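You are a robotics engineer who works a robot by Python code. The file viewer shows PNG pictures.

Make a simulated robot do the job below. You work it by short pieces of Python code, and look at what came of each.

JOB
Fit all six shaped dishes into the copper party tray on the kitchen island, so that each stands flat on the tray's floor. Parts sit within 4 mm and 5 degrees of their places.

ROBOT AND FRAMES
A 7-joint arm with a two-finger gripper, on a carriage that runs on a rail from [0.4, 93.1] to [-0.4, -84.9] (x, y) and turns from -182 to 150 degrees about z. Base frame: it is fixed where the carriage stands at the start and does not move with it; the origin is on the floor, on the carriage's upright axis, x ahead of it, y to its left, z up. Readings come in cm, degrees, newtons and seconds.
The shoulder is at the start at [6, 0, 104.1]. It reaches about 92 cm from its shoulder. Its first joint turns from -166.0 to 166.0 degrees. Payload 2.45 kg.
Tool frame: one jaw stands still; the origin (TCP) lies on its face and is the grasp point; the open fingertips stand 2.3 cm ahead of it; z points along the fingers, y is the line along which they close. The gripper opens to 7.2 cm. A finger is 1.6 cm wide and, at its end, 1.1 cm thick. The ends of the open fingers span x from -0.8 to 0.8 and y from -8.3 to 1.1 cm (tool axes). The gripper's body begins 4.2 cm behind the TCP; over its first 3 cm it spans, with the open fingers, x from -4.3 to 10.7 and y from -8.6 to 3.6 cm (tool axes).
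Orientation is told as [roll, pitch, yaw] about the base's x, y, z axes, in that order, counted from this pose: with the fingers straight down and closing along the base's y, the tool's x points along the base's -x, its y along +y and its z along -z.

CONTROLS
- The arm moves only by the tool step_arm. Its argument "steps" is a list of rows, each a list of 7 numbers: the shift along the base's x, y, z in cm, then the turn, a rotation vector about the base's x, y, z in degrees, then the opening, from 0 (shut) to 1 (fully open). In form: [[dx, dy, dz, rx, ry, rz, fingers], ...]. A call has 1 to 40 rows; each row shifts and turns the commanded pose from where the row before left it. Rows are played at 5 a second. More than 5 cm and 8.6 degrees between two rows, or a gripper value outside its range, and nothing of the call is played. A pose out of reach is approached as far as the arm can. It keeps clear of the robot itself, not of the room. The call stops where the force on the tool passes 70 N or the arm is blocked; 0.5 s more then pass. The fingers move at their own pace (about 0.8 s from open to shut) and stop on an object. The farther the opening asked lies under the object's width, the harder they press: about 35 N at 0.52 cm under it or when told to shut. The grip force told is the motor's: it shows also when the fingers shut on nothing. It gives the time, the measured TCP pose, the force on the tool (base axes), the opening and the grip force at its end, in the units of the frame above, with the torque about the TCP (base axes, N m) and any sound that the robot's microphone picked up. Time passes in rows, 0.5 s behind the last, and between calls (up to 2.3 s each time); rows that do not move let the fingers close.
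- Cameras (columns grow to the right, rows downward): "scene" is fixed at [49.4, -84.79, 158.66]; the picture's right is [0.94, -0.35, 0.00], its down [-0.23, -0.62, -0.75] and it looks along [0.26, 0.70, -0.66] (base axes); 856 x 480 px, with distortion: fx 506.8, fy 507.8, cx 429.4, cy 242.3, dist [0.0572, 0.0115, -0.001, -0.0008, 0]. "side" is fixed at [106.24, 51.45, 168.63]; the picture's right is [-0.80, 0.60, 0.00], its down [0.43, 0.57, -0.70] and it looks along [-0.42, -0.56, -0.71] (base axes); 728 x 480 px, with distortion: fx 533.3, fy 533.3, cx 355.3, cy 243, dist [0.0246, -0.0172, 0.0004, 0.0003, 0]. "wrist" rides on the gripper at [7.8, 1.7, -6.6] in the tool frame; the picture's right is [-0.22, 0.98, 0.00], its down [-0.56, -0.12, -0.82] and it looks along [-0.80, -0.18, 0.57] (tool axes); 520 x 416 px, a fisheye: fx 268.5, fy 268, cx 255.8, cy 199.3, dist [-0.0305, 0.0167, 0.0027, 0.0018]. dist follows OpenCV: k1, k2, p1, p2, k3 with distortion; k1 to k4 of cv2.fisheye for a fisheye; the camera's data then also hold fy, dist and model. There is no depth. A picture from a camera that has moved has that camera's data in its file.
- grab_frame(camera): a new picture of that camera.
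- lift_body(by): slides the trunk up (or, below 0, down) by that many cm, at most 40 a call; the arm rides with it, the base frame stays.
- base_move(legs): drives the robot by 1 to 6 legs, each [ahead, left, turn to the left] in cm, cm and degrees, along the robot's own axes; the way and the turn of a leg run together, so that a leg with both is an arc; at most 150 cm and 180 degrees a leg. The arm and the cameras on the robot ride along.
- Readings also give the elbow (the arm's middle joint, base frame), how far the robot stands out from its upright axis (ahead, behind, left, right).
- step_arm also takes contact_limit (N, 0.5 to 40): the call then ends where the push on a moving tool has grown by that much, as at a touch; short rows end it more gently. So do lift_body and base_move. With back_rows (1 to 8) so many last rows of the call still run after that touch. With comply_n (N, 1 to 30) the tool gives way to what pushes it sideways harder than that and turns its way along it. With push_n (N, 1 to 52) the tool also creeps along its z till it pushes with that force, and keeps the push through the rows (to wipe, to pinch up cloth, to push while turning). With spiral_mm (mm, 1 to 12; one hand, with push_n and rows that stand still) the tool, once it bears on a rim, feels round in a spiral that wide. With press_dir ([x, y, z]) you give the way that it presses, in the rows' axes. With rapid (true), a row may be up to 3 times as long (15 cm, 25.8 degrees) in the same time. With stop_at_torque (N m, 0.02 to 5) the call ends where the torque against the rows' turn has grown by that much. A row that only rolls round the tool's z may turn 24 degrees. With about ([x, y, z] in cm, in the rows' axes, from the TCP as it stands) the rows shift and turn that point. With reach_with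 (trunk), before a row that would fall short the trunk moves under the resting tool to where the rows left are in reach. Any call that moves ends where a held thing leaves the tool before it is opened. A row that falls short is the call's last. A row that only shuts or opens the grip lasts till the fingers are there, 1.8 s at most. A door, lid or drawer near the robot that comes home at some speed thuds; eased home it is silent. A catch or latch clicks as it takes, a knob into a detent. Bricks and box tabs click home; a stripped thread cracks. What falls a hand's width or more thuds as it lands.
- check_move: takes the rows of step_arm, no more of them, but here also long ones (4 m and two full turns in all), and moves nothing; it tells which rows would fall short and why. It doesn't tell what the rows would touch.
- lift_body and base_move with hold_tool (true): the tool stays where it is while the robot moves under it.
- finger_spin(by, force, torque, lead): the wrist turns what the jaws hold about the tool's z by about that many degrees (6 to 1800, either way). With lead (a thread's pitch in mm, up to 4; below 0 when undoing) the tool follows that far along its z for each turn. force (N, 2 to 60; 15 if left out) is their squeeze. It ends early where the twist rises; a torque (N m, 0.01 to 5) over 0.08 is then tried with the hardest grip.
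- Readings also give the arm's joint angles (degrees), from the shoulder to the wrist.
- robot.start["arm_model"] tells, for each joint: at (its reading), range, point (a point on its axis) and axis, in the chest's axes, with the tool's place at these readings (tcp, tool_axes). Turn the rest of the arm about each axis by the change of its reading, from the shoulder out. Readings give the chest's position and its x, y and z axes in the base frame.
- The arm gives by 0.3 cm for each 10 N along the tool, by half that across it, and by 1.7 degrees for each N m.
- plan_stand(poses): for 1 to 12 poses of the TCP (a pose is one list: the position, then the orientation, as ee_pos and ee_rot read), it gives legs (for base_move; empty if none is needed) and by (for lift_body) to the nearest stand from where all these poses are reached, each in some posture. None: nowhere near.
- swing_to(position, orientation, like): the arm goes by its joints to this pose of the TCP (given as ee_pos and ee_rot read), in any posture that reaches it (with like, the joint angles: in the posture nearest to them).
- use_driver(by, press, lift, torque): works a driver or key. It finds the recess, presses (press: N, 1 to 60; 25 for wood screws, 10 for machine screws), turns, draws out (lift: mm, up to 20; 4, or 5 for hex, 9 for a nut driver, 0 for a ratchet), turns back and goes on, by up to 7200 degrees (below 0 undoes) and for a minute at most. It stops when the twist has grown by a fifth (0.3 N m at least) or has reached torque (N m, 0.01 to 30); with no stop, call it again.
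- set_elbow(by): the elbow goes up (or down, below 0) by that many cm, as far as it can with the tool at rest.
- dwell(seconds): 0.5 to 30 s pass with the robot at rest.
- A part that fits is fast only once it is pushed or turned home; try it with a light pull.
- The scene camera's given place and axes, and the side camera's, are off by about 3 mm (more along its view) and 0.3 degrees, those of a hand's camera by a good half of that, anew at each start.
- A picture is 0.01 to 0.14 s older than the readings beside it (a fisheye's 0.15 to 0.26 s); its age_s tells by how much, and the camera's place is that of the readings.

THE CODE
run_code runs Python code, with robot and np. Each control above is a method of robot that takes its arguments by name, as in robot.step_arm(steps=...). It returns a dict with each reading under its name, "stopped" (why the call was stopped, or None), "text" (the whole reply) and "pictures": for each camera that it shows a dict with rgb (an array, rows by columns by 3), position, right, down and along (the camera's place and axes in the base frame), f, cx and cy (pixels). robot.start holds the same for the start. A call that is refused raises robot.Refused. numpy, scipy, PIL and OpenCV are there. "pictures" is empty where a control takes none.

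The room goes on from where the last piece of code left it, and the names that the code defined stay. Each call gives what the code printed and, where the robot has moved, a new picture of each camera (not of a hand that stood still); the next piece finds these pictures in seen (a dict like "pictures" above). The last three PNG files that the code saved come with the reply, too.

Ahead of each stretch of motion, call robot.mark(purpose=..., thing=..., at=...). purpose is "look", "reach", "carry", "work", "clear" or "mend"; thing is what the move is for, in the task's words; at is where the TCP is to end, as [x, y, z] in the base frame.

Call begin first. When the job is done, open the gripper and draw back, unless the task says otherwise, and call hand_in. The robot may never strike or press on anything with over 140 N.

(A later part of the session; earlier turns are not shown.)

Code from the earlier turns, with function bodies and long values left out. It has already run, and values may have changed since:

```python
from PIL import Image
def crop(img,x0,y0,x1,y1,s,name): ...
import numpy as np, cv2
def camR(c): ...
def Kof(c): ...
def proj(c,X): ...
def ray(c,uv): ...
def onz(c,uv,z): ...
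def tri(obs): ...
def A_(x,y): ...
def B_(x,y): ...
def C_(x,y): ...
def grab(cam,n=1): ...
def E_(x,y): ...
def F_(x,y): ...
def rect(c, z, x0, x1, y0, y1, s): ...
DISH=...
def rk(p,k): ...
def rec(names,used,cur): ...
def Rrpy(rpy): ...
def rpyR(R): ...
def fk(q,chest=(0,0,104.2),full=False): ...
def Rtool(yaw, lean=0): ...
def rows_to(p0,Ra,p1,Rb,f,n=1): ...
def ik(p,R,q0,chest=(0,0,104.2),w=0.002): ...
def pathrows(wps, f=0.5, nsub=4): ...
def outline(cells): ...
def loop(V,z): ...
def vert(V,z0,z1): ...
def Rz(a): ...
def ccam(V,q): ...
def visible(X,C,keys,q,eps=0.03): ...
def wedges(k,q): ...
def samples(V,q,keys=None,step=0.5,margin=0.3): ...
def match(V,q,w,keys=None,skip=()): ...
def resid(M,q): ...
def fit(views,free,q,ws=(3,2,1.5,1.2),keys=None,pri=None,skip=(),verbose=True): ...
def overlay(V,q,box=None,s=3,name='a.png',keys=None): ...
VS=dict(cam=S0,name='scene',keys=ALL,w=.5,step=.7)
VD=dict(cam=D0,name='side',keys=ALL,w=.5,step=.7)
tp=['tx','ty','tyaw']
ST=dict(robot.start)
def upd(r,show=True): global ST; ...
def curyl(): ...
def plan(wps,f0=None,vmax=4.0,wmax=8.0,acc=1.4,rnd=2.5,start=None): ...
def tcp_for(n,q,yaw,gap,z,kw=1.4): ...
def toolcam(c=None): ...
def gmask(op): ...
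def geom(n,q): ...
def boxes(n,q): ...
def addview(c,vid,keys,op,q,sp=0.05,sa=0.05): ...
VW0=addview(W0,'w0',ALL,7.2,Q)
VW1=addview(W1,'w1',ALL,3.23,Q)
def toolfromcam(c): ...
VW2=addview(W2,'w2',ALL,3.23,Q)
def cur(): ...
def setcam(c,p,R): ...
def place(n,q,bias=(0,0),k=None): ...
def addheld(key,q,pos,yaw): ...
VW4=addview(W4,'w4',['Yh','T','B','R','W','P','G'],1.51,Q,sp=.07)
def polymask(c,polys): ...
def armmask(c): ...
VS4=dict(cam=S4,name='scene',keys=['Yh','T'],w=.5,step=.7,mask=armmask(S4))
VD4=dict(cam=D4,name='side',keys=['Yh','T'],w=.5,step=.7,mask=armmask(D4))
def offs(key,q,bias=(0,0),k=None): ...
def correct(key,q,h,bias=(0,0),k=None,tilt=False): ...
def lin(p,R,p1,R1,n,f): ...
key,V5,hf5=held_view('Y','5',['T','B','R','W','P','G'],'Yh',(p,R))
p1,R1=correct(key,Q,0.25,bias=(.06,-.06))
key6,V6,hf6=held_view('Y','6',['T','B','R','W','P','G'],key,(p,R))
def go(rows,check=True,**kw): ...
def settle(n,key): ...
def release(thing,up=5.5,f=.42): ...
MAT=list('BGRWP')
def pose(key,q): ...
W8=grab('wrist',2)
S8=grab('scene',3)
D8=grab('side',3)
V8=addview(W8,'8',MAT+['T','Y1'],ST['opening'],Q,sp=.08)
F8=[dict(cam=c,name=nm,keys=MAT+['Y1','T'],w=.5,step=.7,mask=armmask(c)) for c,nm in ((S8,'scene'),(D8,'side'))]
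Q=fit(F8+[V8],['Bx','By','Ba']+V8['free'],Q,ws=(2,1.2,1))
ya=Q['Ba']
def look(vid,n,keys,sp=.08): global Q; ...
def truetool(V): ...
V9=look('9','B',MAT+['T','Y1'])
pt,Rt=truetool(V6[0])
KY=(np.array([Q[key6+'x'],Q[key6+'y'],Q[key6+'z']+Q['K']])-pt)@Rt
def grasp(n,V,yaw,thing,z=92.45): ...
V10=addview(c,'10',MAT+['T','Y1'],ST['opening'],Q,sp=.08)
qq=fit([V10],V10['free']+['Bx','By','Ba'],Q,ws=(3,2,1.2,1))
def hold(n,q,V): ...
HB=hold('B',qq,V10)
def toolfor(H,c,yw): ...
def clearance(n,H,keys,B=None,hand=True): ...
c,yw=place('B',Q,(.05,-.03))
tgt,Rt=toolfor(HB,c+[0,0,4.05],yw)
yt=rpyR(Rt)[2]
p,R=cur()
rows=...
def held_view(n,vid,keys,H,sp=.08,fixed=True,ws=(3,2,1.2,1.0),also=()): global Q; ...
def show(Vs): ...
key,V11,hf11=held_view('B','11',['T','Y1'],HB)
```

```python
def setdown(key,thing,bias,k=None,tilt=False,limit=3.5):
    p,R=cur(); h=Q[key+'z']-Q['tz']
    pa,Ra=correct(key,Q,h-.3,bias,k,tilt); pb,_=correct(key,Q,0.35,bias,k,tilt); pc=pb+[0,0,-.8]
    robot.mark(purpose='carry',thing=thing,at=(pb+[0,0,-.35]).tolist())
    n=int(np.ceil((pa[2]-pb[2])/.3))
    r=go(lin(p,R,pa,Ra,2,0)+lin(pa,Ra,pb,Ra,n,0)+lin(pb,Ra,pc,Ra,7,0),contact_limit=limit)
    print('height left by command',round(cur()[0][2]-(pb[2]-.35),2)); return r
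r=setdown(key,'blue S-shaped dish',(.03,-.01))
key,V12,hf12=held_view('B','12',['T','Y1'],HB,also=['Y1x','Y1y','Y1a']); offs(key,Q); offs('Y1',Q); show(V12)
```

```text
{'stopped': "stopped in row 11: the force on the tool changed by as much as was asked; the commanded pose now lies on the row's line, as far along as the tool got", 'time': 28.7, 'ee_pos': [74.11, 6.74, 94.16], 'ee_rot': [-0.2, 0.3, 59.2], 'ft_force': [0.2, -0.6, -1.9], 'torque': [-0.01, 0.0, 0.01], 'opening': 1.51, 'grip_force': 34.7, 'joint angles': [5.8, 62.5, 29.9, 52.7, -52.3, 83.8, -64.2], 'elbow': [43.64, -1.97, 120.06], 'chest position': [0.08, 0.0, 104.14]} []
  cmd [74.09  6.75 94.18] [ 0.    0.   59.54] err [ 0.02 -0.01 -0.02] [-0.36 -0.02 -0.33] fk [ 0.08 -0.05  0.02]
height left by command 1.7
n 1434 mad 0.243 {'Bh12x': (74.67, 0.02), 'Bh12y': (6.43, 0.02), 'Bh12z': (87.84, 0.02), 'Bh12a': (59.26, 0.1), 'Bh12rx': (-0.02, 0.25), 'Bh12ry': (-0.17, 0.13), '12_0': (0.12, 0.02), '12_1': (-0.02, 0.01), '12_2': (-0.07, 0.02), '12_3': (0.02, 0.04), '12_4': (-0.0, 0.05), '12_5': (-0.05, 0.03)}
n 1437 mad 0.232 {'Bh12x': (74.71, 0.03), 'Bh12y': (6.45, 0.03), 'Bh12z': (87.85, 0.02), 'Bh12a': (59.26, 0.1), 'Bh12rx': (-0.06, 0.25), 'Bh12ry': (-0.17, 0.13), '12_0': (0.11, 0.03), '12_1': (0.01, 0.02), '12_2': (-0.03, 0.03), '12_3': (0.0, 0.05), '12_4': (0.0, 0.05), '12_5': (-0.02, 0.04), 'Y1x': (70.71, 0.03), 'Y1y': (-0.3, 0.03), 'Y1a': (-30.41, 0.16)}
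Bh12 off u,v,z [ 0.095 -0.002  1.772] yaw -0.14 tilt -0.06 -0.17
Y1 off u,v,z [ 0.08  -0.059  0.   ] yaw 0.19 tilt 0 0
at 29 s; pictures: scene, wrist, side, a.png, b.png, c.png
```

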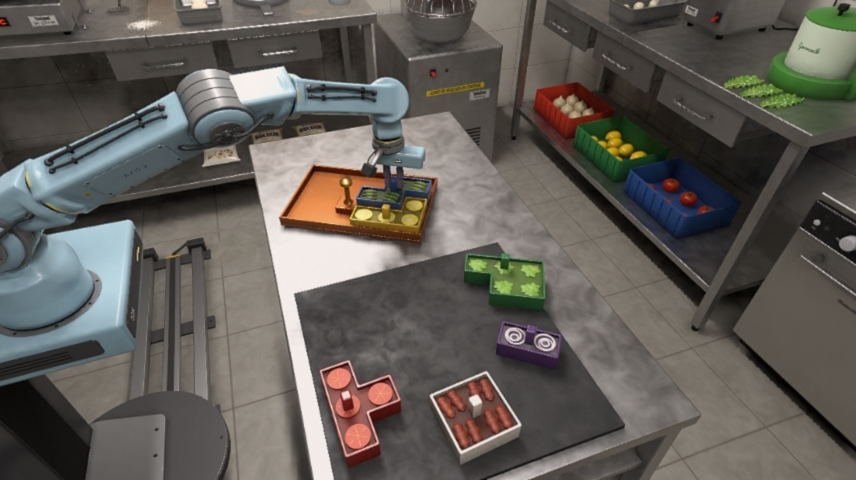

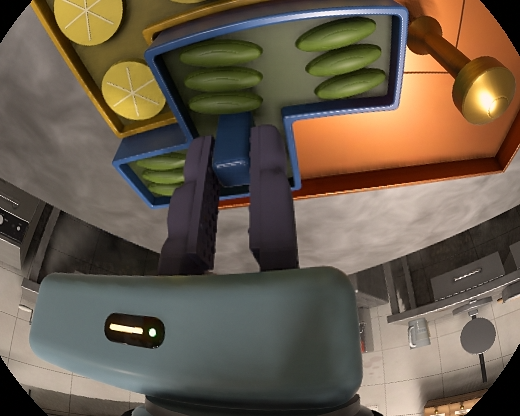

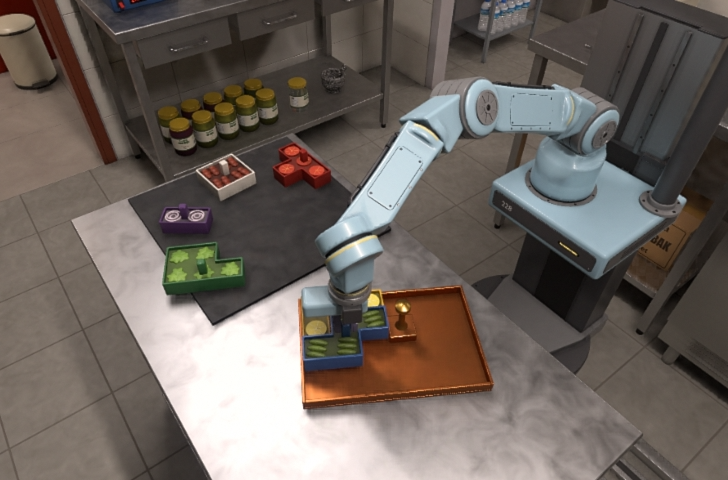

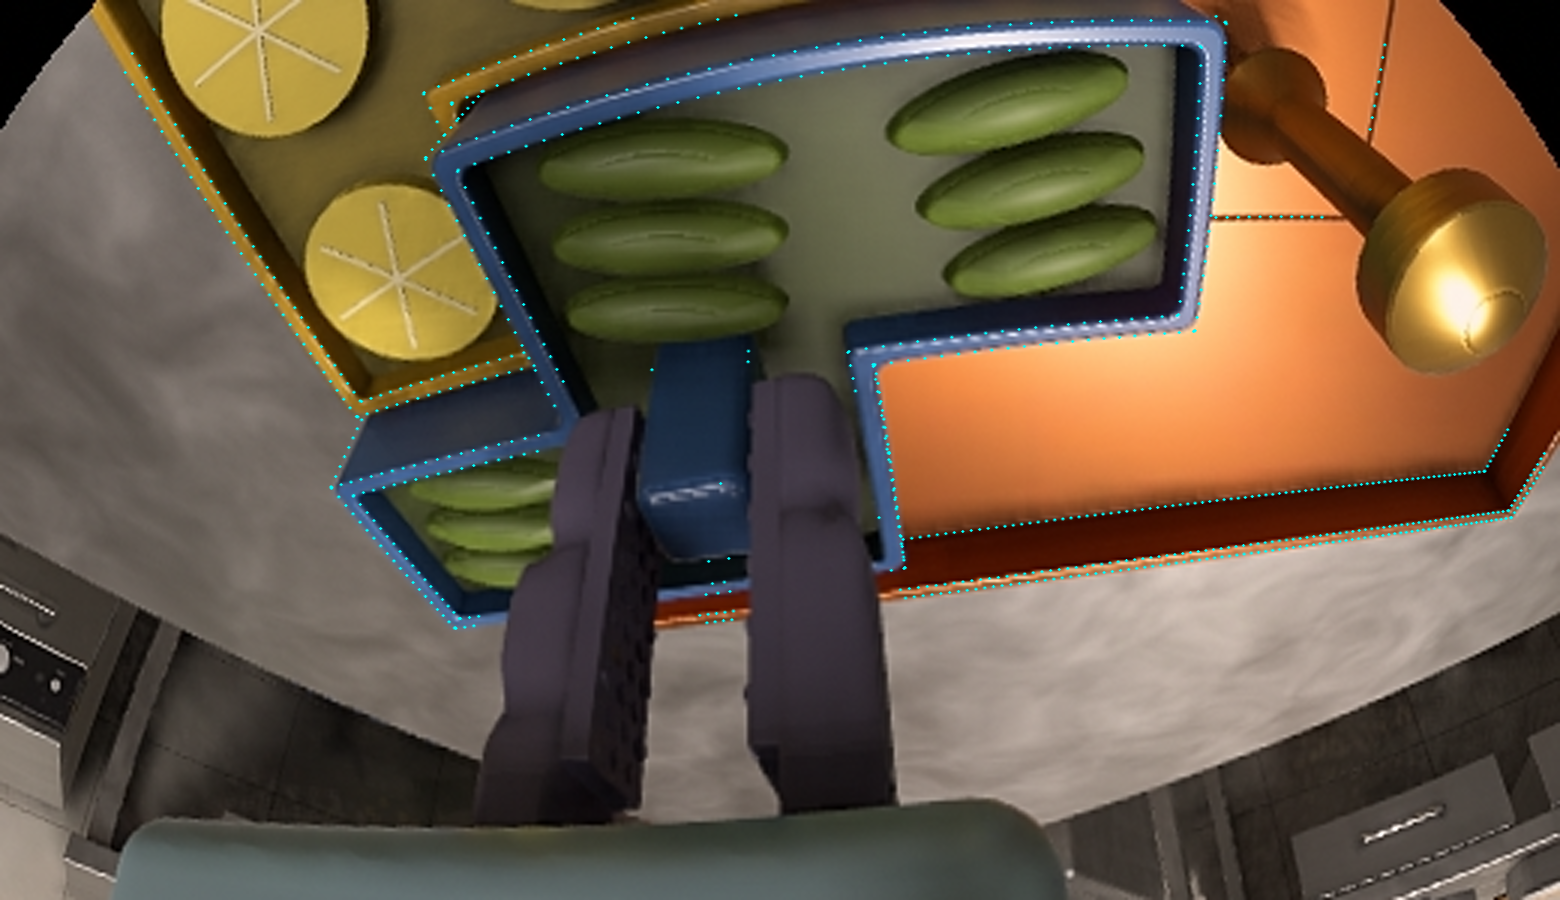

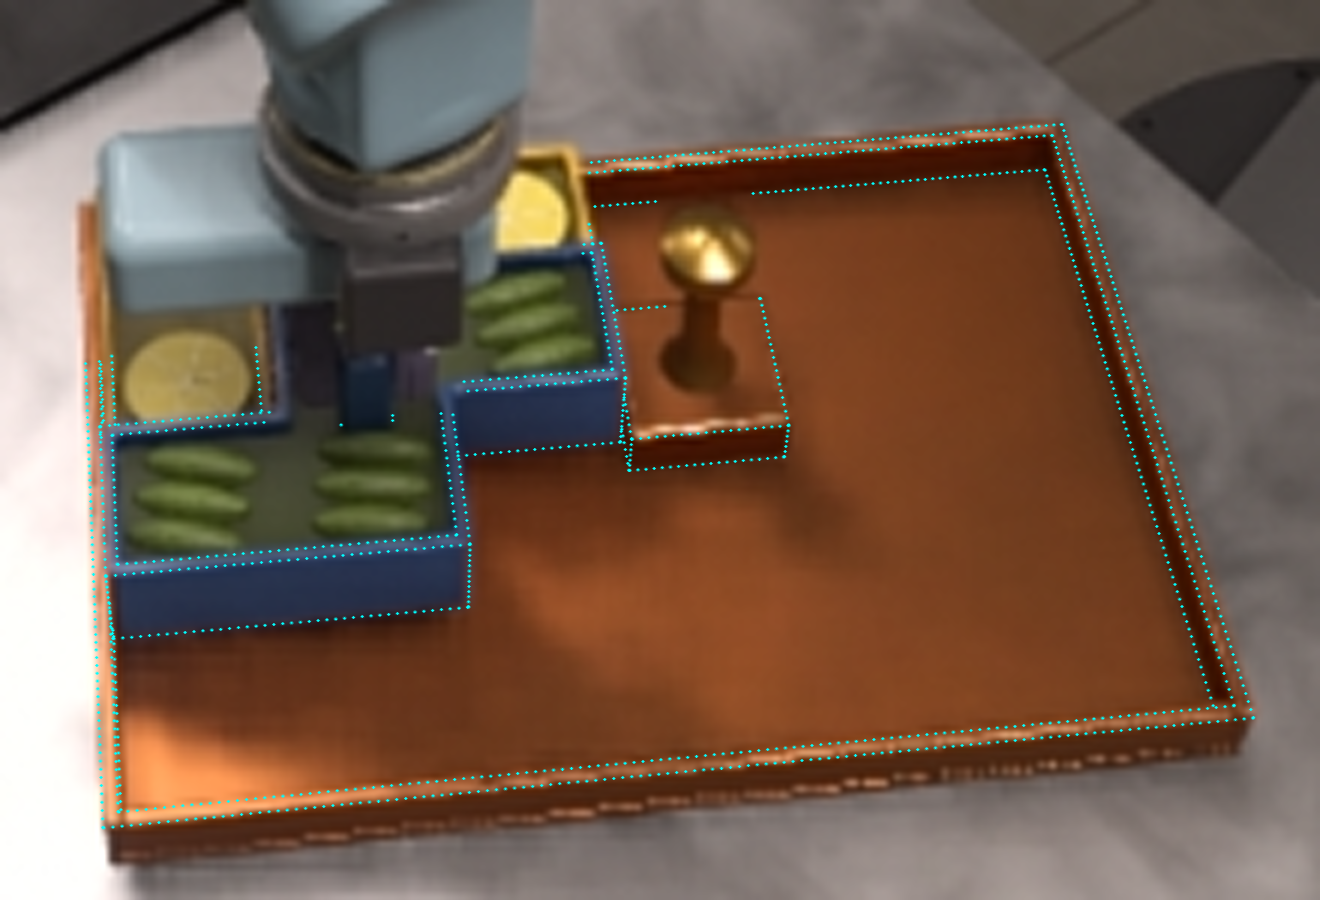

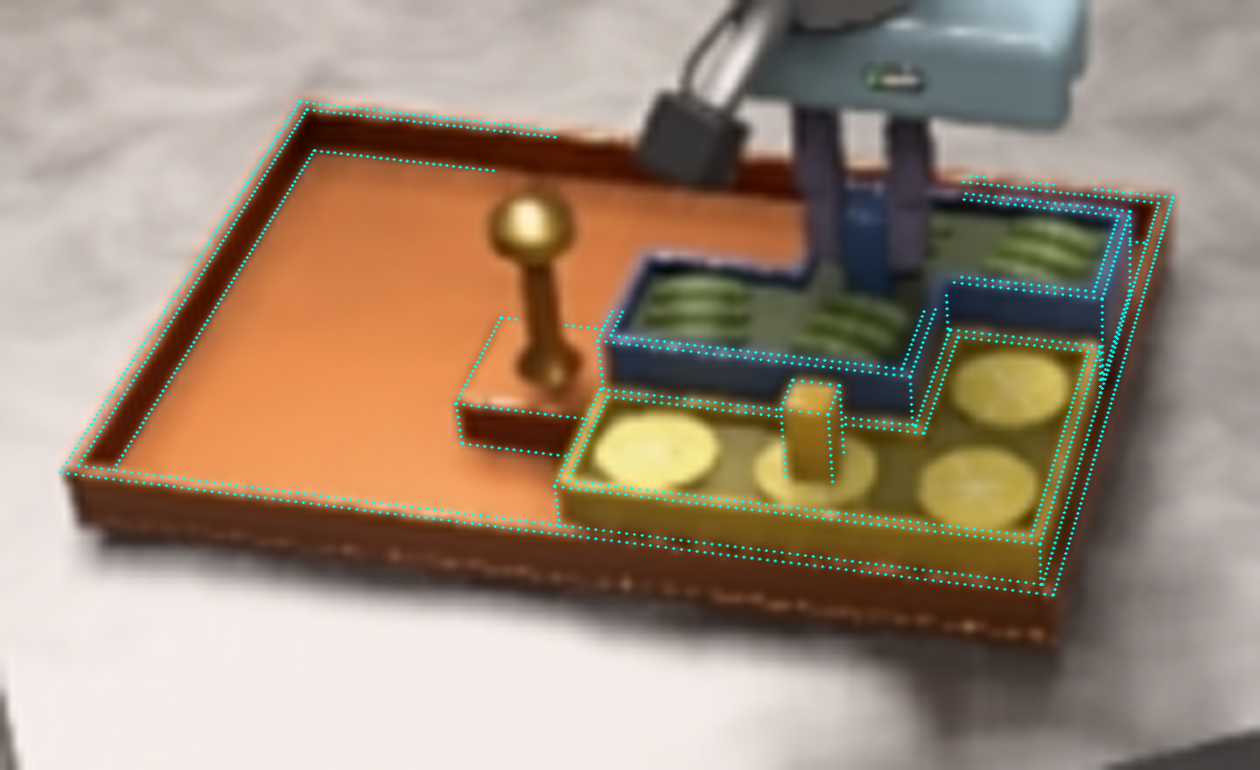

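```python
def ov2(V,box,s):
    a=overlay(V,Q,box,s,None); x0,y0,x1,y1=box
    b=cv2.resize(V['cam']['rgb'][y0:y1,x0:x1],None,fx=s,fy=s,interpolation=cv2.INTER_CUBIC); return np.hstack([b,a])
Image.fromarray(ov2(V12[2],(292,315,332,410),12)).save('a.png')
Image.fromarray(ov2(V11[0],(115,95,180,140),11)).save('b.png')
Image.fromarray(np.vstack([ov2(V12[2],(370,300,430,355),10),ov2(V12[1],(335,180,395,225),10)])).save('c.png')
views=[VS,VD,VS4,VD4,VW0,VW1,VW2,VW4,V9]+V5+V11+V12+F8
M=sum([match(V,Q,2.0*V.get('ws',1),['T']) for V in views],[]); RR=resid(M,Q)
E,kinds=geom('T',Q); Rt_,tt_=pose('T',Q)
for m,rr,V in zip(M,RR,[m['V'] for m in M]):
    c=ccam(m['V'],Q); s=''
    for e in np.unique(m['ei']):
        i=m['ei']==e
        if i.sum()<4 or kinds[e] in('bv',): continue
        d=E[e,1]-E[e,0]; nrm=Rt_@np.array([d[1],-d[0],0]); nrm/=np.linalg.norm(nrm)
        gain=((proj(c,m['X'][i]+nrm*.1)-proj(c,m['X'][i]))*m['N'][i]).sum(1)/.1
        s+=f" {kinds[e]}{['v-','u+','v+','u-'][e%4]}:{np.median(-rr[i]/gain):+.2f}"
    print(V['name'],V.get('id',''),s)
```

```text
scene   tov-:-0.00 tou+:-0.01 tov+:-0.35 tou-:-0.39 tiv-:+0.43 tiu+:+0.04 tiv+:+0.07 tiu-:+0.03 fiv+:+0.11 fiu-:-0.00 btv-:+0.00 btu+:-0.08 btv+:-0.09 btu-:-0.17 bbv-:+0.05 bbu+:+0.07
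side   tov-:+0.03 tou+:+0.03 tov+:-0.05 tou-:+0.05 tiv-:-0.01 tiu+:+0.05 tiv+:+0.06 tiu-:-0.06 fiv-:-0.01 fiu+:+0.14 fiu-:+0.01 btu+:+0.01 btv+:-0.05 btu-:+0.02 bbu+:+0.10 bbv+:-0.01
scene   tov-:+0.03 tou+:-0.01 tov+:-0.34 tou-:-0.40 tiv-:+0.40 tiu+:-0.01 tiv+:+0.07 tiu-:+0.02 fiv+:+0.11 fiu-:+0.00 btv-:-0.01 btu-:-0.18 bbv-:+0.07
side   tov-:-0.04 tou+:+0.04 tov+:-0.04 tou-:+0.05 tiv-:+0.01 tiu+:+0.05 tiv+:+0.05 tiu-:-0.06 fiv-:+0.03 fiu+:+0.12 fiu-:+0.00 btu+:+0.01 btv+:-0.05 btu-:+0.06 bbu+:-0.23 bbv+:-0.05
wrist w0_  tov-:+0.08 tou+:-0.29 tov+:-0.32 tou-:+0.26 tiv-:+0.49 tiu+:+0.14 tiv+:+0.12 tiu-:+0.08 fiu+:+0.01 fiv+:-0.02 btv-:+0.11 btu+:-0.11 btv+:-0.74 btu-:+0.01 bbv-:-0.05 bbu-:+0.03
wrist w1_  tov-:+0.02 tou+:+0.17 tov+:-0.42 tou-:-0.27 tiv-:-0.00 tiu+:+0.09 tiv+:+0.01 tiu-:+0.07 fiv+:+0.07 fiu-:-0.03 btv-:+0.00 btu+:-0.04 btv+:+0.29 btu-:-0.11 bbv-:-0.02 bbu+:+0.18
wrist w2_  tov-:+0.05 tov+:-0.42 tou-:-0.27 tiv-:-0.00 tiv+:+0.03 tiu-:+0.15 fiv+:+0.04 fiu-:-0.02 btv-:-0.03 btu+:-0.06 btv+:+0.58 btu-:+0.10 bbv-:+0.54 bbu+:+0.13
wrist w4_  tou+:+0.02 tov+:+0.02 tiu+:-0.03 tiv+:-0.02 fiu+:-0.01 fiv+:-0.05
wrist 9_  tov-:+0.07 tou+:+0.02 tov+:-0.45 tiv-:+0.20 tiu+:-0.04 tiv+:-0.02 fiu+:-0.09 fiv+:-0.08
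wrist 5_  tou+:+0.01 tov+:+0.03 tiu+:-0.04 tiv+:-0.03 fiu+:-0.03 fiv+:-0.03
scene   tov-:+0.02 tou+:+0.01 tov+:-0.34 tou-:-0.40 tiv-:+0.30 tiu+:-0.01 tiv+:+0.10 tiu-:+0.02 fiv+:+0.09 fiu-:-0.00 btv-:-0.01 btu-:-0.17 bbv-:+0.04
side   tov-:-0.04 tou+:+0.03 tov+:-0.04 tou-:+0.05 tiv-:+0.01 tiu+:+0.05 tiv+:+0.06 tiu-:-0.06 fiv-:+0.03 fiu+:+0.12 fiu-:+0.00 btu+:+0.02 btv+:-0.05 btu-:+0.06 bbu+:-0.21 bbv+:-0.04
wrist 11_  tov+:+0.02 tou-:+0.09 tiv+:-0.01 tiu-:+0.05 fiv+:-0.05 fiu-:-0.03 btu-:-0.03
scene   tov-:+0.04 tou+:+0.00 tov+:-0.32 tou-:-0.40 tiv-:+0.40 tiu+:-0.23 tiv+:+0.10 tiu-:+0.02 fiv+:+0.13 fiu-:+0.00 btv-:-0.00 btu-:-0.17 bbv-:+0.06
side   tov-:-0.05 tou+:+0.02 tov+:-0.03 tou-:+0.05 tiv-:+0.01 tiu+:+0.02 tiv+:+0.05 tiu-:-0.06 fiv-:+0.03 fiu+:+0.11 fiu-:+0.00 btv+:-0.05 btu-:+0.05 bbu+:+0.09 bbv+:-0.03
wrist 12_  tov+:+0.05 tou-:+0.09 tiv+:-0.00 tiu-:+0.04 fiv+:-0.06 fiu-:-0.04 btv+:-0.04 btu-:-0.03
scene   tov-:+0.03 tou+:+0.00 tov+:-0.32 tou-:-0.40 tiv-:+0.39 tiu+:-0.27 tiv+:+0.12 tiu-:+0.02 fiv+:+0.12 fiu-:-0.00 btv-:-0.00 btu-:-0.17 bbv-:+0.05
side   tov-:-0.05 tou+:+0.03 tov+:-0.03 tou-:+0.05 tiv-:+0.01 tiu+:+0.02 tiv+:+0.05 tiu-:-0.06 fiv-:+0.02 fiu+:+0.09 fiu-:+0.00 btv+:-0.05 btu-:+0.05 bbv+:-0.04
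scene   tov-:-0.01 tou-:-0.44 tiv-:+0.42 tiu-:-0.01 fiu-:-0.02
side   tov-:-0.06 tou+:+0.03 tov+:-0.05 tou-:+0.05 tiv-:+0.00 tiu+:+0.00 tiv+:+0.06 tiu-:-0.06 fiv-:+0.04 fiu+:+0.11 fiu-:+0.01 btu+:+0.02 btv+:-0.05 btu-:-0.01 bbu+:+0.06 bbv+:-0.01
at 29 s; pictures: a.png, b.png, c.png
```

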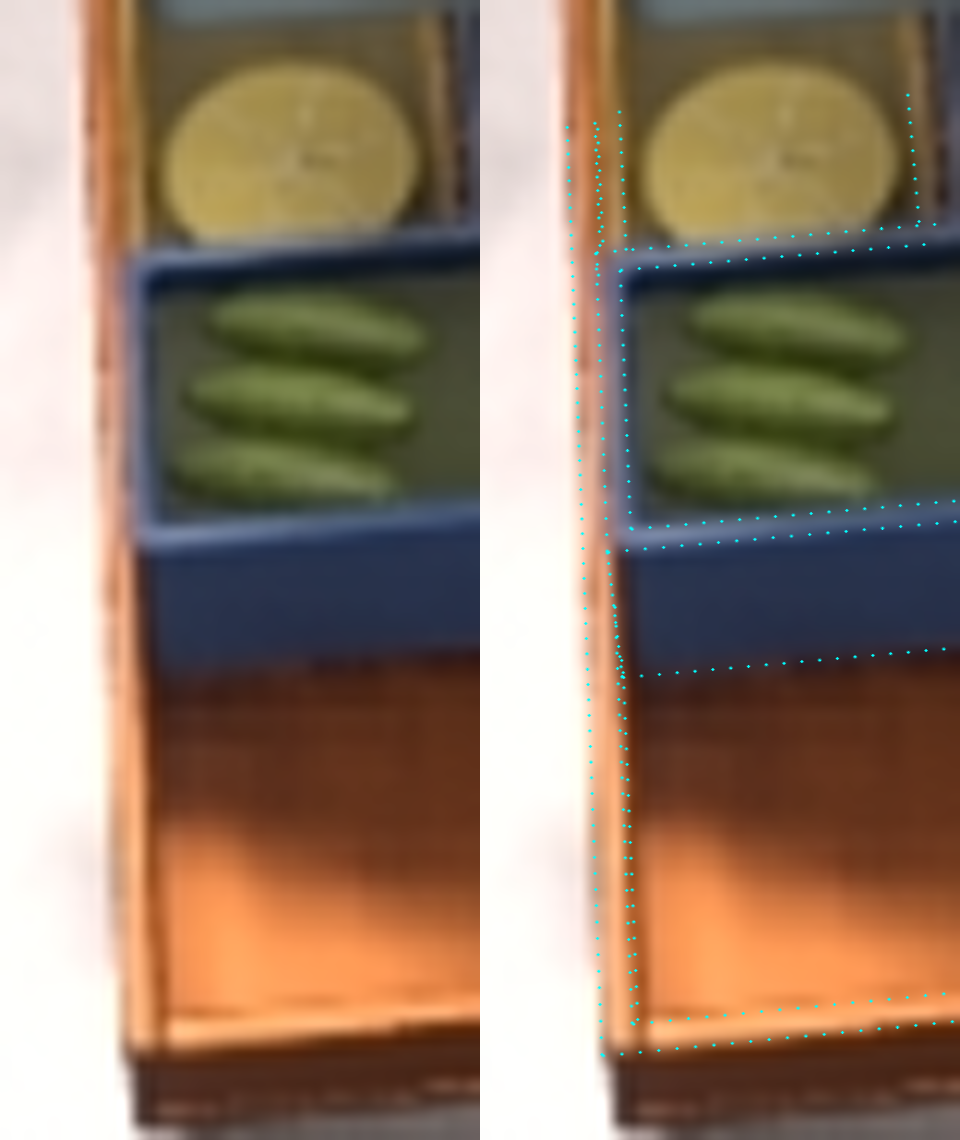

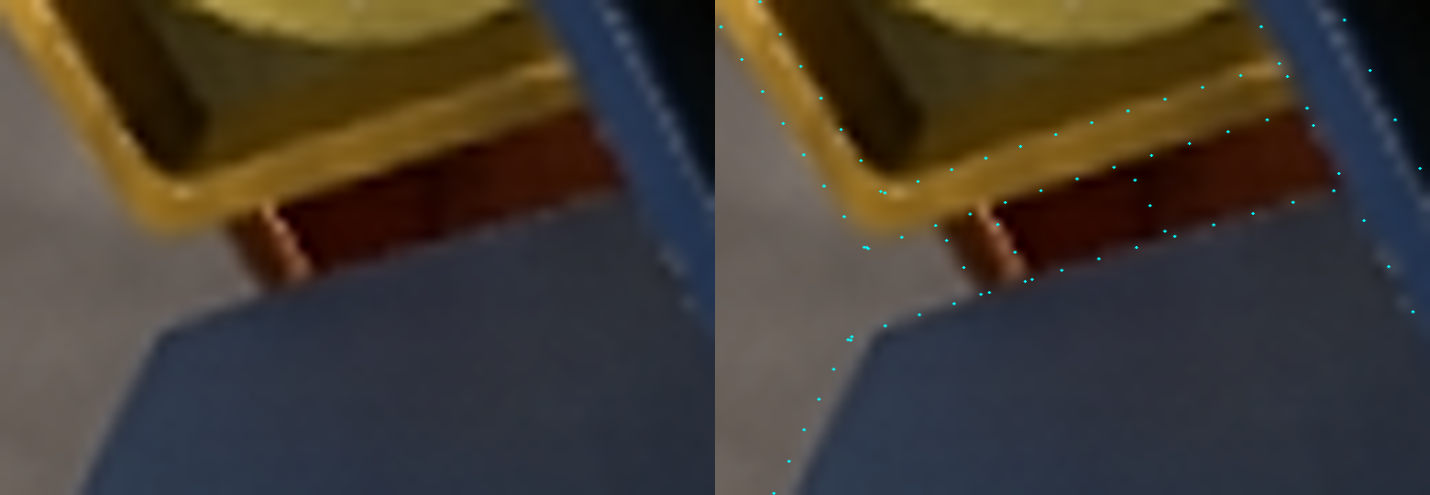

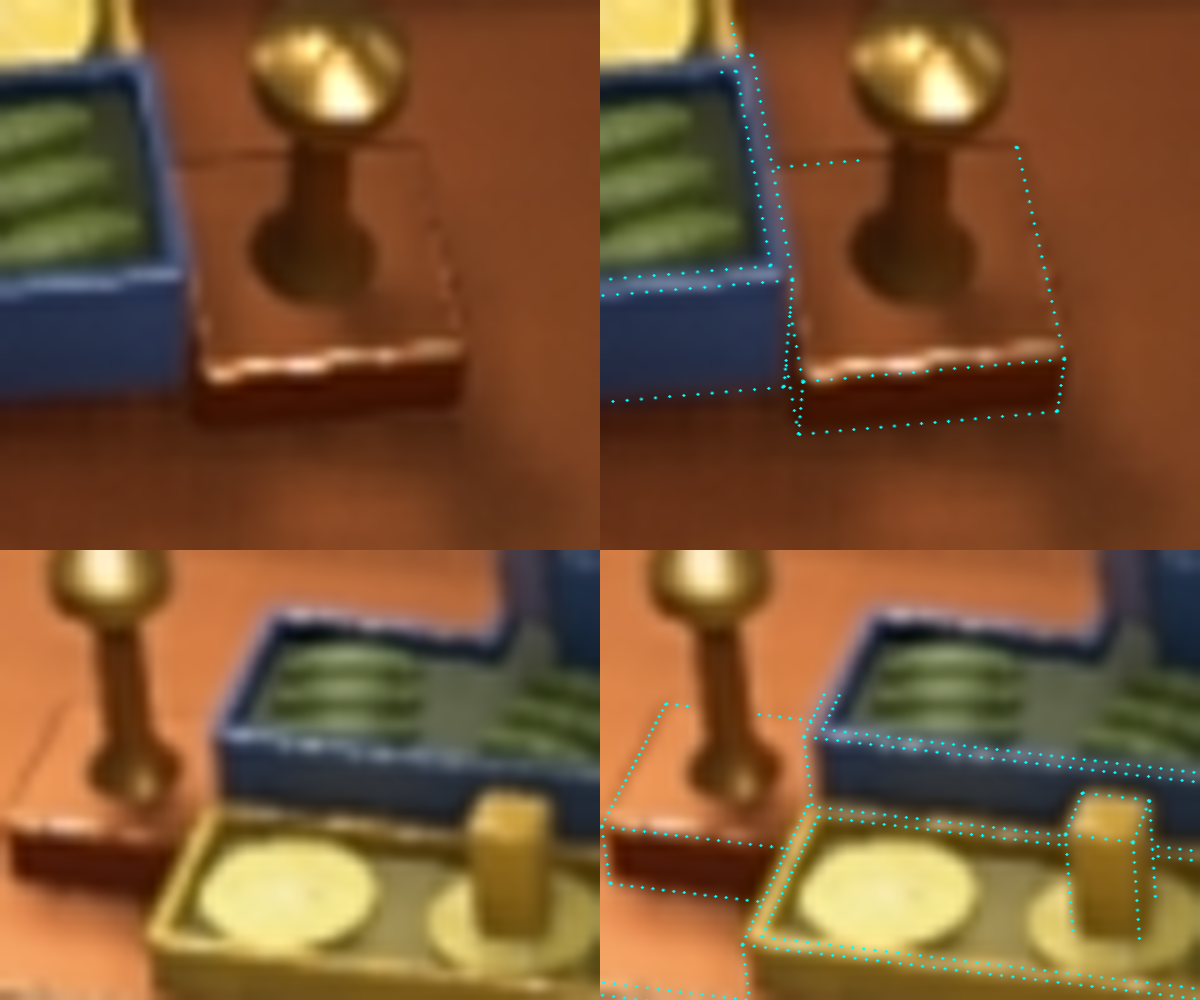

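```python
p,R=cur(); d=Rz(Q['tyaw'])@np.array([-.13,0,0]); h=Q[key+'z']-Q['tz']
robot.mark(purpose='carry',thing='blue S-shaped dish',at=(p+d-[0,0,h]).tolist())
pa=p+d+[0,0,.05]; pb=p+d-[0,0,h-.35]
r=go(lin(p,R,pa,R,1,0)+[[0,0,0,0,0,0,0]]+lin(pa,R,pb,R,7,0)+lin(pb,R,pb-[0,0,.8],R,7,0),contact_limit=3.5)
key,V13,hf13=held_view('B','13',['T','Y1'],HB,also=['Y1x','Y1y','Y1a']); offs(key,Q); offs('Y1',Q); show(V13)
```

```text
{'stopped': "stopped in row 15: the force on the tool changed by as much as was asked; the commanded pose now lies on the row's line, as far along as the tool got", 'time': 32.1, 'ee_pos': [73.88, 6.92, 92.39], 'ee_rot': [-0.2, 0.3, 59.2], 'ft_force': [0.2, 0.5, -1.6], 'torque': [-0.02, 0.04, -0.02], 'opening': 1.51, 'grip_force': 34.4, 'joint angles': [5.9, 63.4, 29.8, 53.9, -51.9, 81.4, -62.8], 'elbow': [43.98, -2.14, 119.2], 'chest position': [0.08, 0.0, 104.14]} []
  cmd [73.97  6.82 92.47] [ 0.    0.   59.54] err [-0.09  0.1  -0.08] [-0.36 -0.02 -0.33] fk [ 0.09 -0.02  0.08]
n 1460 mad 0.229 {'Bh13x': (74.58, 0.02), 'Bh13y': (6.51, 0.02), 'Bh13z': (86.11, 0.02), 'Bh13a': (59.34, 0.1), 'Bh13rx': (-0.04, 0.24), 'Bh13ry': (-0.13, 0.13), '13_0': (0.11, 0.02), '13_1': (-0.02, 0.01), '13_2': (-0.02, 0.01), '13_3': (-0.0, 0.04), '13_4': (-0.0, 0.05), '13_5': (-0.02, 0.03)}
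n 1453 mad 0.24 {'Bh13x': (74.6, 0.03), 'Bh13y': (6.52, 0.03), 'Bh13z': (86.1, 0.02), 'Bh13a': (59.34, 0.1), 'Bh13rx': (-0.05, 0.24), 'Bh13ry': (-0.13, 0.13), '13_0': (0.1, 0.03), '13_1': (-0.01, 0.02), '13_2': (0.0, 0.03), '13_3': (-0.01, 0.05), '13_4': (0.0, 0.05), '13_5': (-0.01, 0.04), 'Y1x': (70.73, 0.03), 'Y1y': (-0.28, 0.03), 'Y1a': (-30.41, 0.13)}
Bh13 off u,v,z [-0.038 -0.001  0.029] yaw -0.06 tilt -0.05 -0.13
Y1 off u,v,z [ 0.09  -0.036  0.   ] yaw 0.19 tilt 0 0
at 32 s; pictures: scene, wrist, side, a.png, b.png, c.png
```

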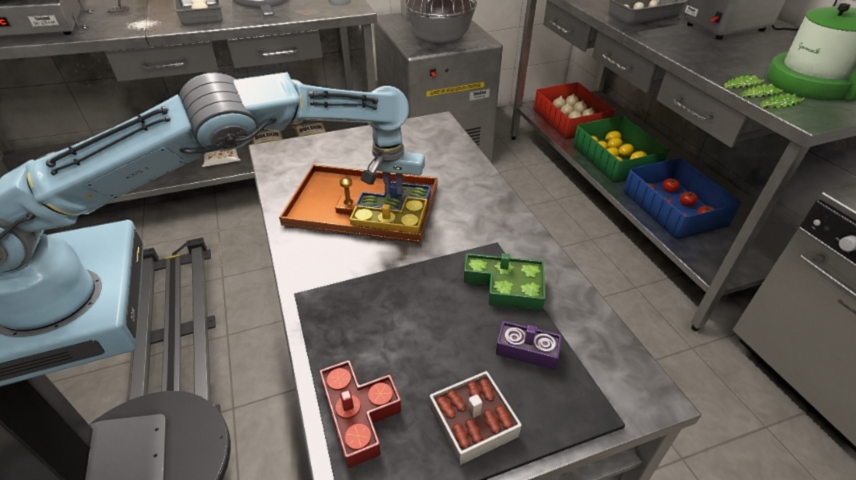

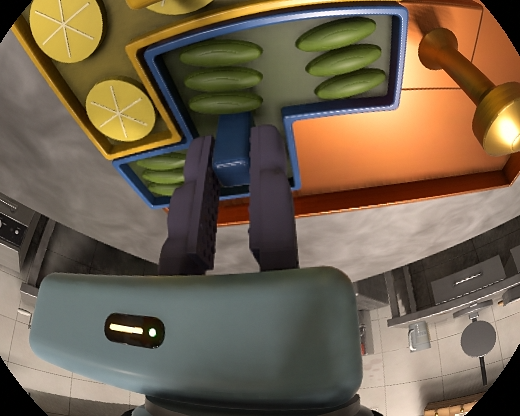

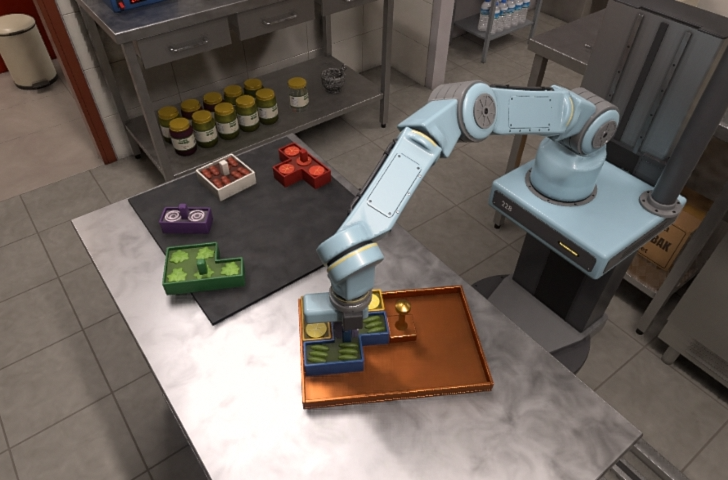

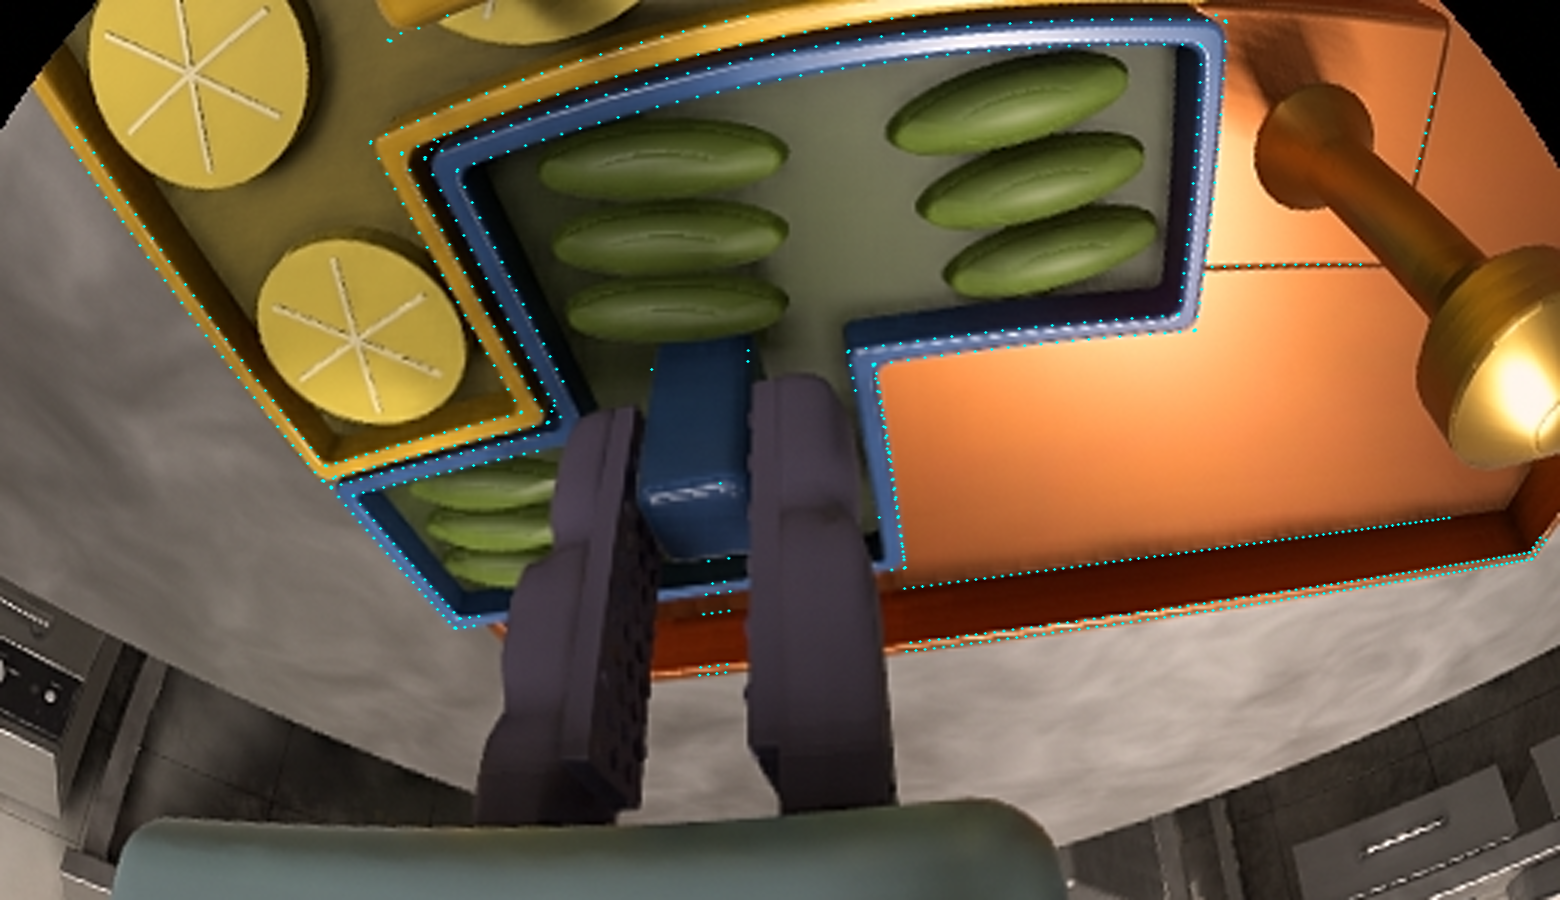

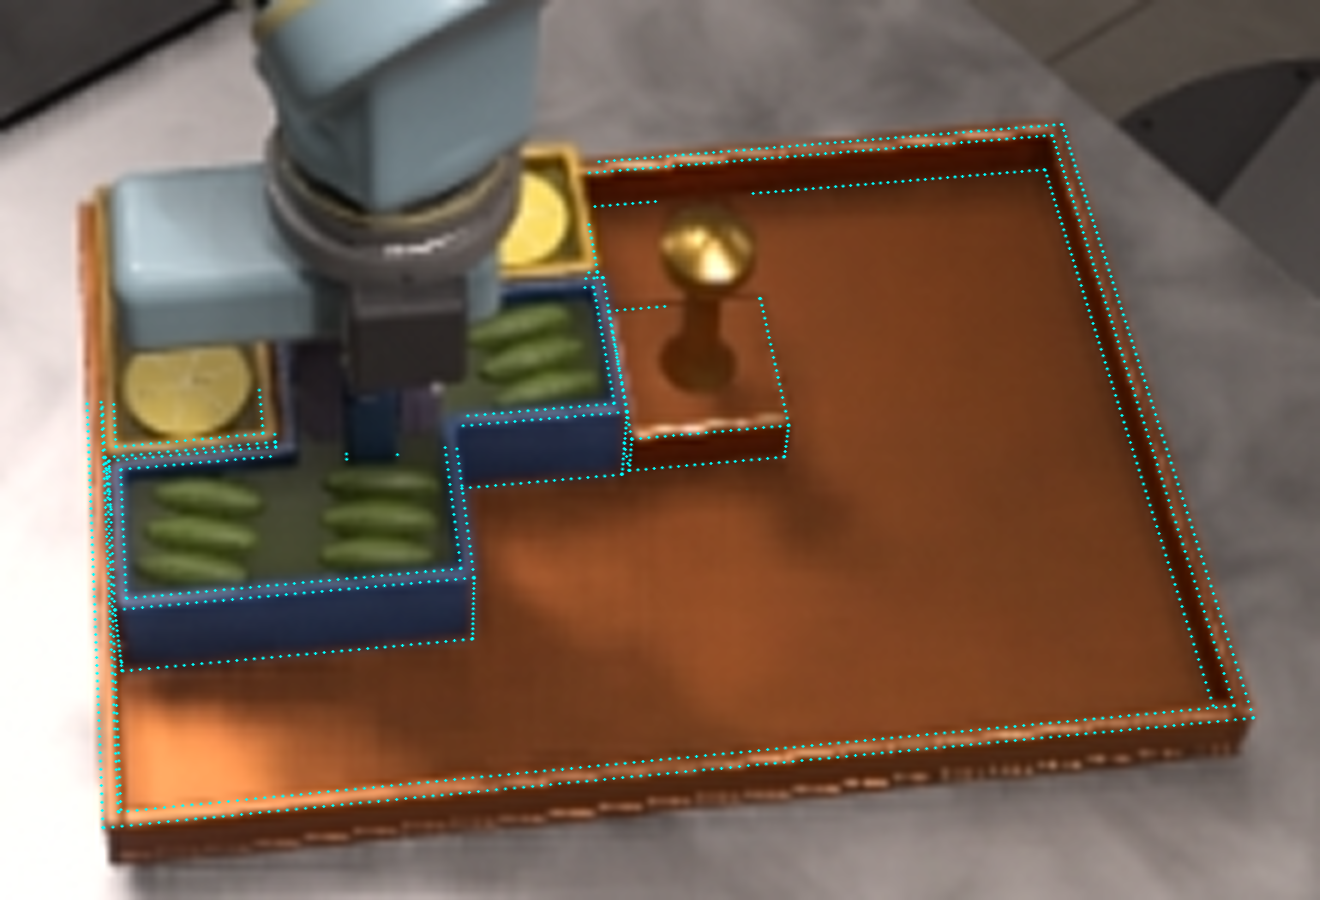

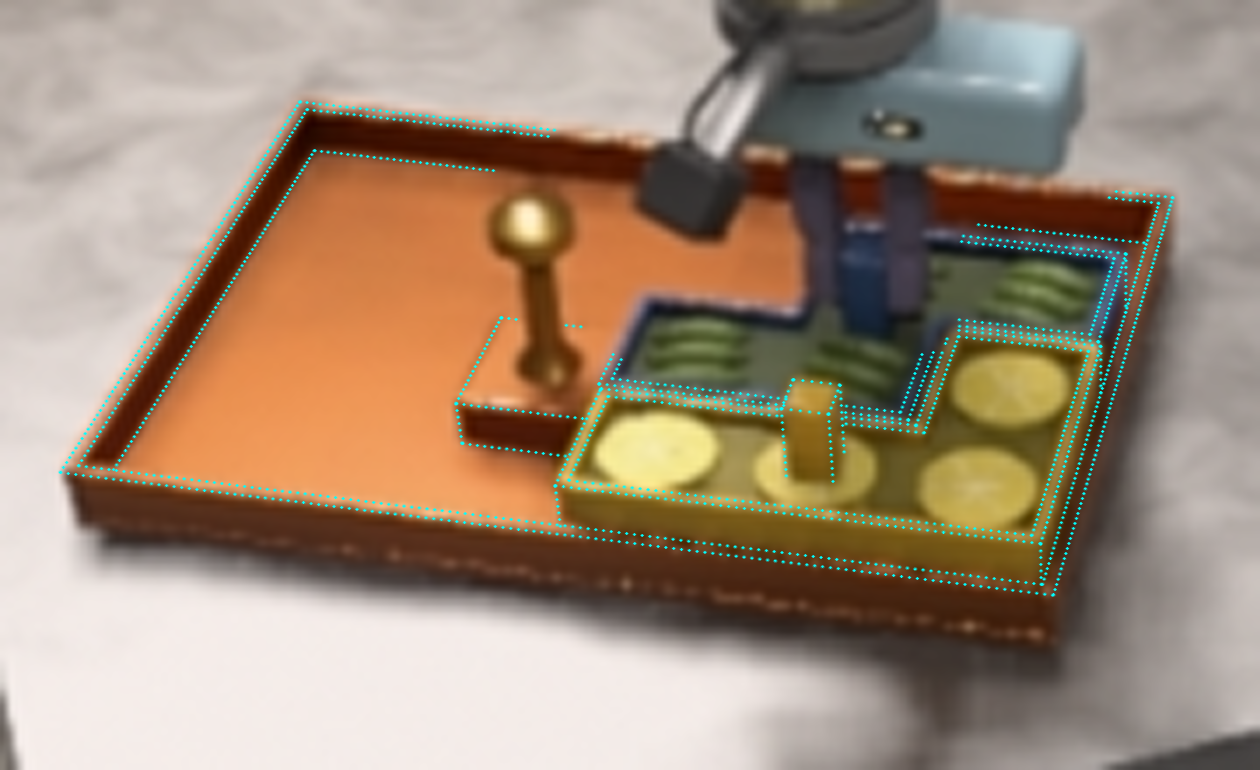

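```python
settle('B',key)
rows,st=release('blue S-shaped dish')
r=go(rows+[[0,0,1.2,0,0,0,.42],[0,0,2.4,0,0,0,.42]])
ya=Q['Ra']; tgt=tcp_for('R',Q,ya,0.4,96.0,1.5); p,R=cur()
rows=plan([(p+[0,-1,3.8],plan.yaw,0,.42),(tgt+[0.5,2,3.5],ya,0,.42),(tgt,ya,0,.42)],f0=.42)
clearance(None,None,['T','Y1','B1','R','G','W','P'])
robot.mark(purpose='reach',thing='red T-shaped dish',at=tgt.tolist())
r=go(rows)
MAT=list('GRWP'); IN=['T','Y1','B1']
V14=look('14','R',MAT+IN); overlay(V14,Q,(0,0,520,300),3,'a.png')
def fixed(keys):
    out=[]
    for nm in ('scene','side'):
        c=grab(nm,4); out.append(dict(cam=c,name=nm,keys=list(keys),w=.5,step=.7,mask=armmask(c)))
    return out
F14=fixed(MAT+IN)
def recheck(F,keys):
    ks=[k+a for k in keys if k!='T' for a in 'xya']+(tp if 'T' in keys else [])
    q2=fit(F,ks,Q,ws=(2,1.2),verbose=False,keys=keys); print('changes',{k:round(float(q2[k]-Q[k]),2) for k in ks}); return q2
q2=recheck(F14,MAT+IN); overlay(F14[1],Q,(150,130,510,420),4,'b.png')
```

```text
{'stopped': None, 'time': 33.6, 'ee_pos': [73.68, 6.87, 96.07], 'ee_rot': [-0.2, 0.3, 59.2], 'ft_force': [0.7, 0.2, 0.3], 'torque': [0.0, 0.02, -0.02], 'opening': 3.05, 'grip_force': 0.1, 'joint angles': [5.5, 60.7, 29.4, 52.8, -51.7, 85.5, -65.2], 'elbow': [43.11, -1.72, 121.07], 'chest position': [0.08, 0.0, 104.14]} []
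  cmd [73.71  6.97 96.17] [ 0.    0.   59.54] err [-0.03 -0.1  -0.1 ] [-0.36 -0.02 -0.33] fk [ 0.15 -0.06 -0.01]
clearance 17 rows {'hand-T': (7.0, 0.0), 'hand-Y1': (4.5, 0.0), 'hand-B1': (2.3, 0.0), 'hand-R': (2.2, 17.0), 'hand-G': (15.7, 7.5), 'hand-W': (12.0, 17.0), 'hand-P': (20.5, 11.0)}
{'stopped': None, 'time': 37.4, 'ee_pos': [52.03, -41.15, 95.76], 'ee_rot': [0.0, -0.2, 2.8], 'ft_force': [-0.6, -0.2, -0.3], 'torque': [-0.01, 0.03, 0.02], 'opening': 3.05, 'grip_force': 0.0, 'joint angles': [52.7, 48.9, 19.7, 76.1, -35.8, 67.9, -51.5], 'elbow': [27.05, -25.7, 128.21], 'chest position': [0.07, 0.0, 104.11]} []
  cmd [ 52.11 -41.12  96.  ] [0.   0.   2.92] err [-0.08 -0.03 -0.24] [ 0.01 -0.2  -0.12] fk [-0.09  0.03 -0.2 ]
n 708 mad 0.322 {'14_0': (0.09, 0.03), '14_1': (-0.15, 0.02), '14_2': (-0.04, 0.03), '14_3': (-0.03, 0.04), '14_4': (-0.03, 0.04), '14_5': (0.01, 0.03), 'Rx': (52.2, 0.03), 'Ry': (-42.16, 0.02), 'Ra': (2.62, 0.1)}
dish change [ 0.03  0.1  -0.31]
knob top in tool [-0.13 -1.16  3.78] true tool - cmd [-0.1   0.11 -0.1 ]
changes {'Gx': -0.0, 'Gy': -0.02, 'Ga': -0.09, 'Rx': -0.03, 'Ry': -0.09, 'Ra': 0.28, 'Wx': 0.01, 'Wy': 0.03, 'Wa': 0.01, 'Px': -0.04, 'Py': -0.05, 'Pa': 0.05, 'Y1x': -0.06, 'Y1y': -0.05, 'Y1a': 0.05, 'B1x': -0.05, 'B1y': -0.04, 'B1a': -0.06, 'tx': 0.0, 'ty': -0.01, 'tyaw': 0.01}
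at 37 s; pictures: scene, wrist, side, a.png, b.png
```

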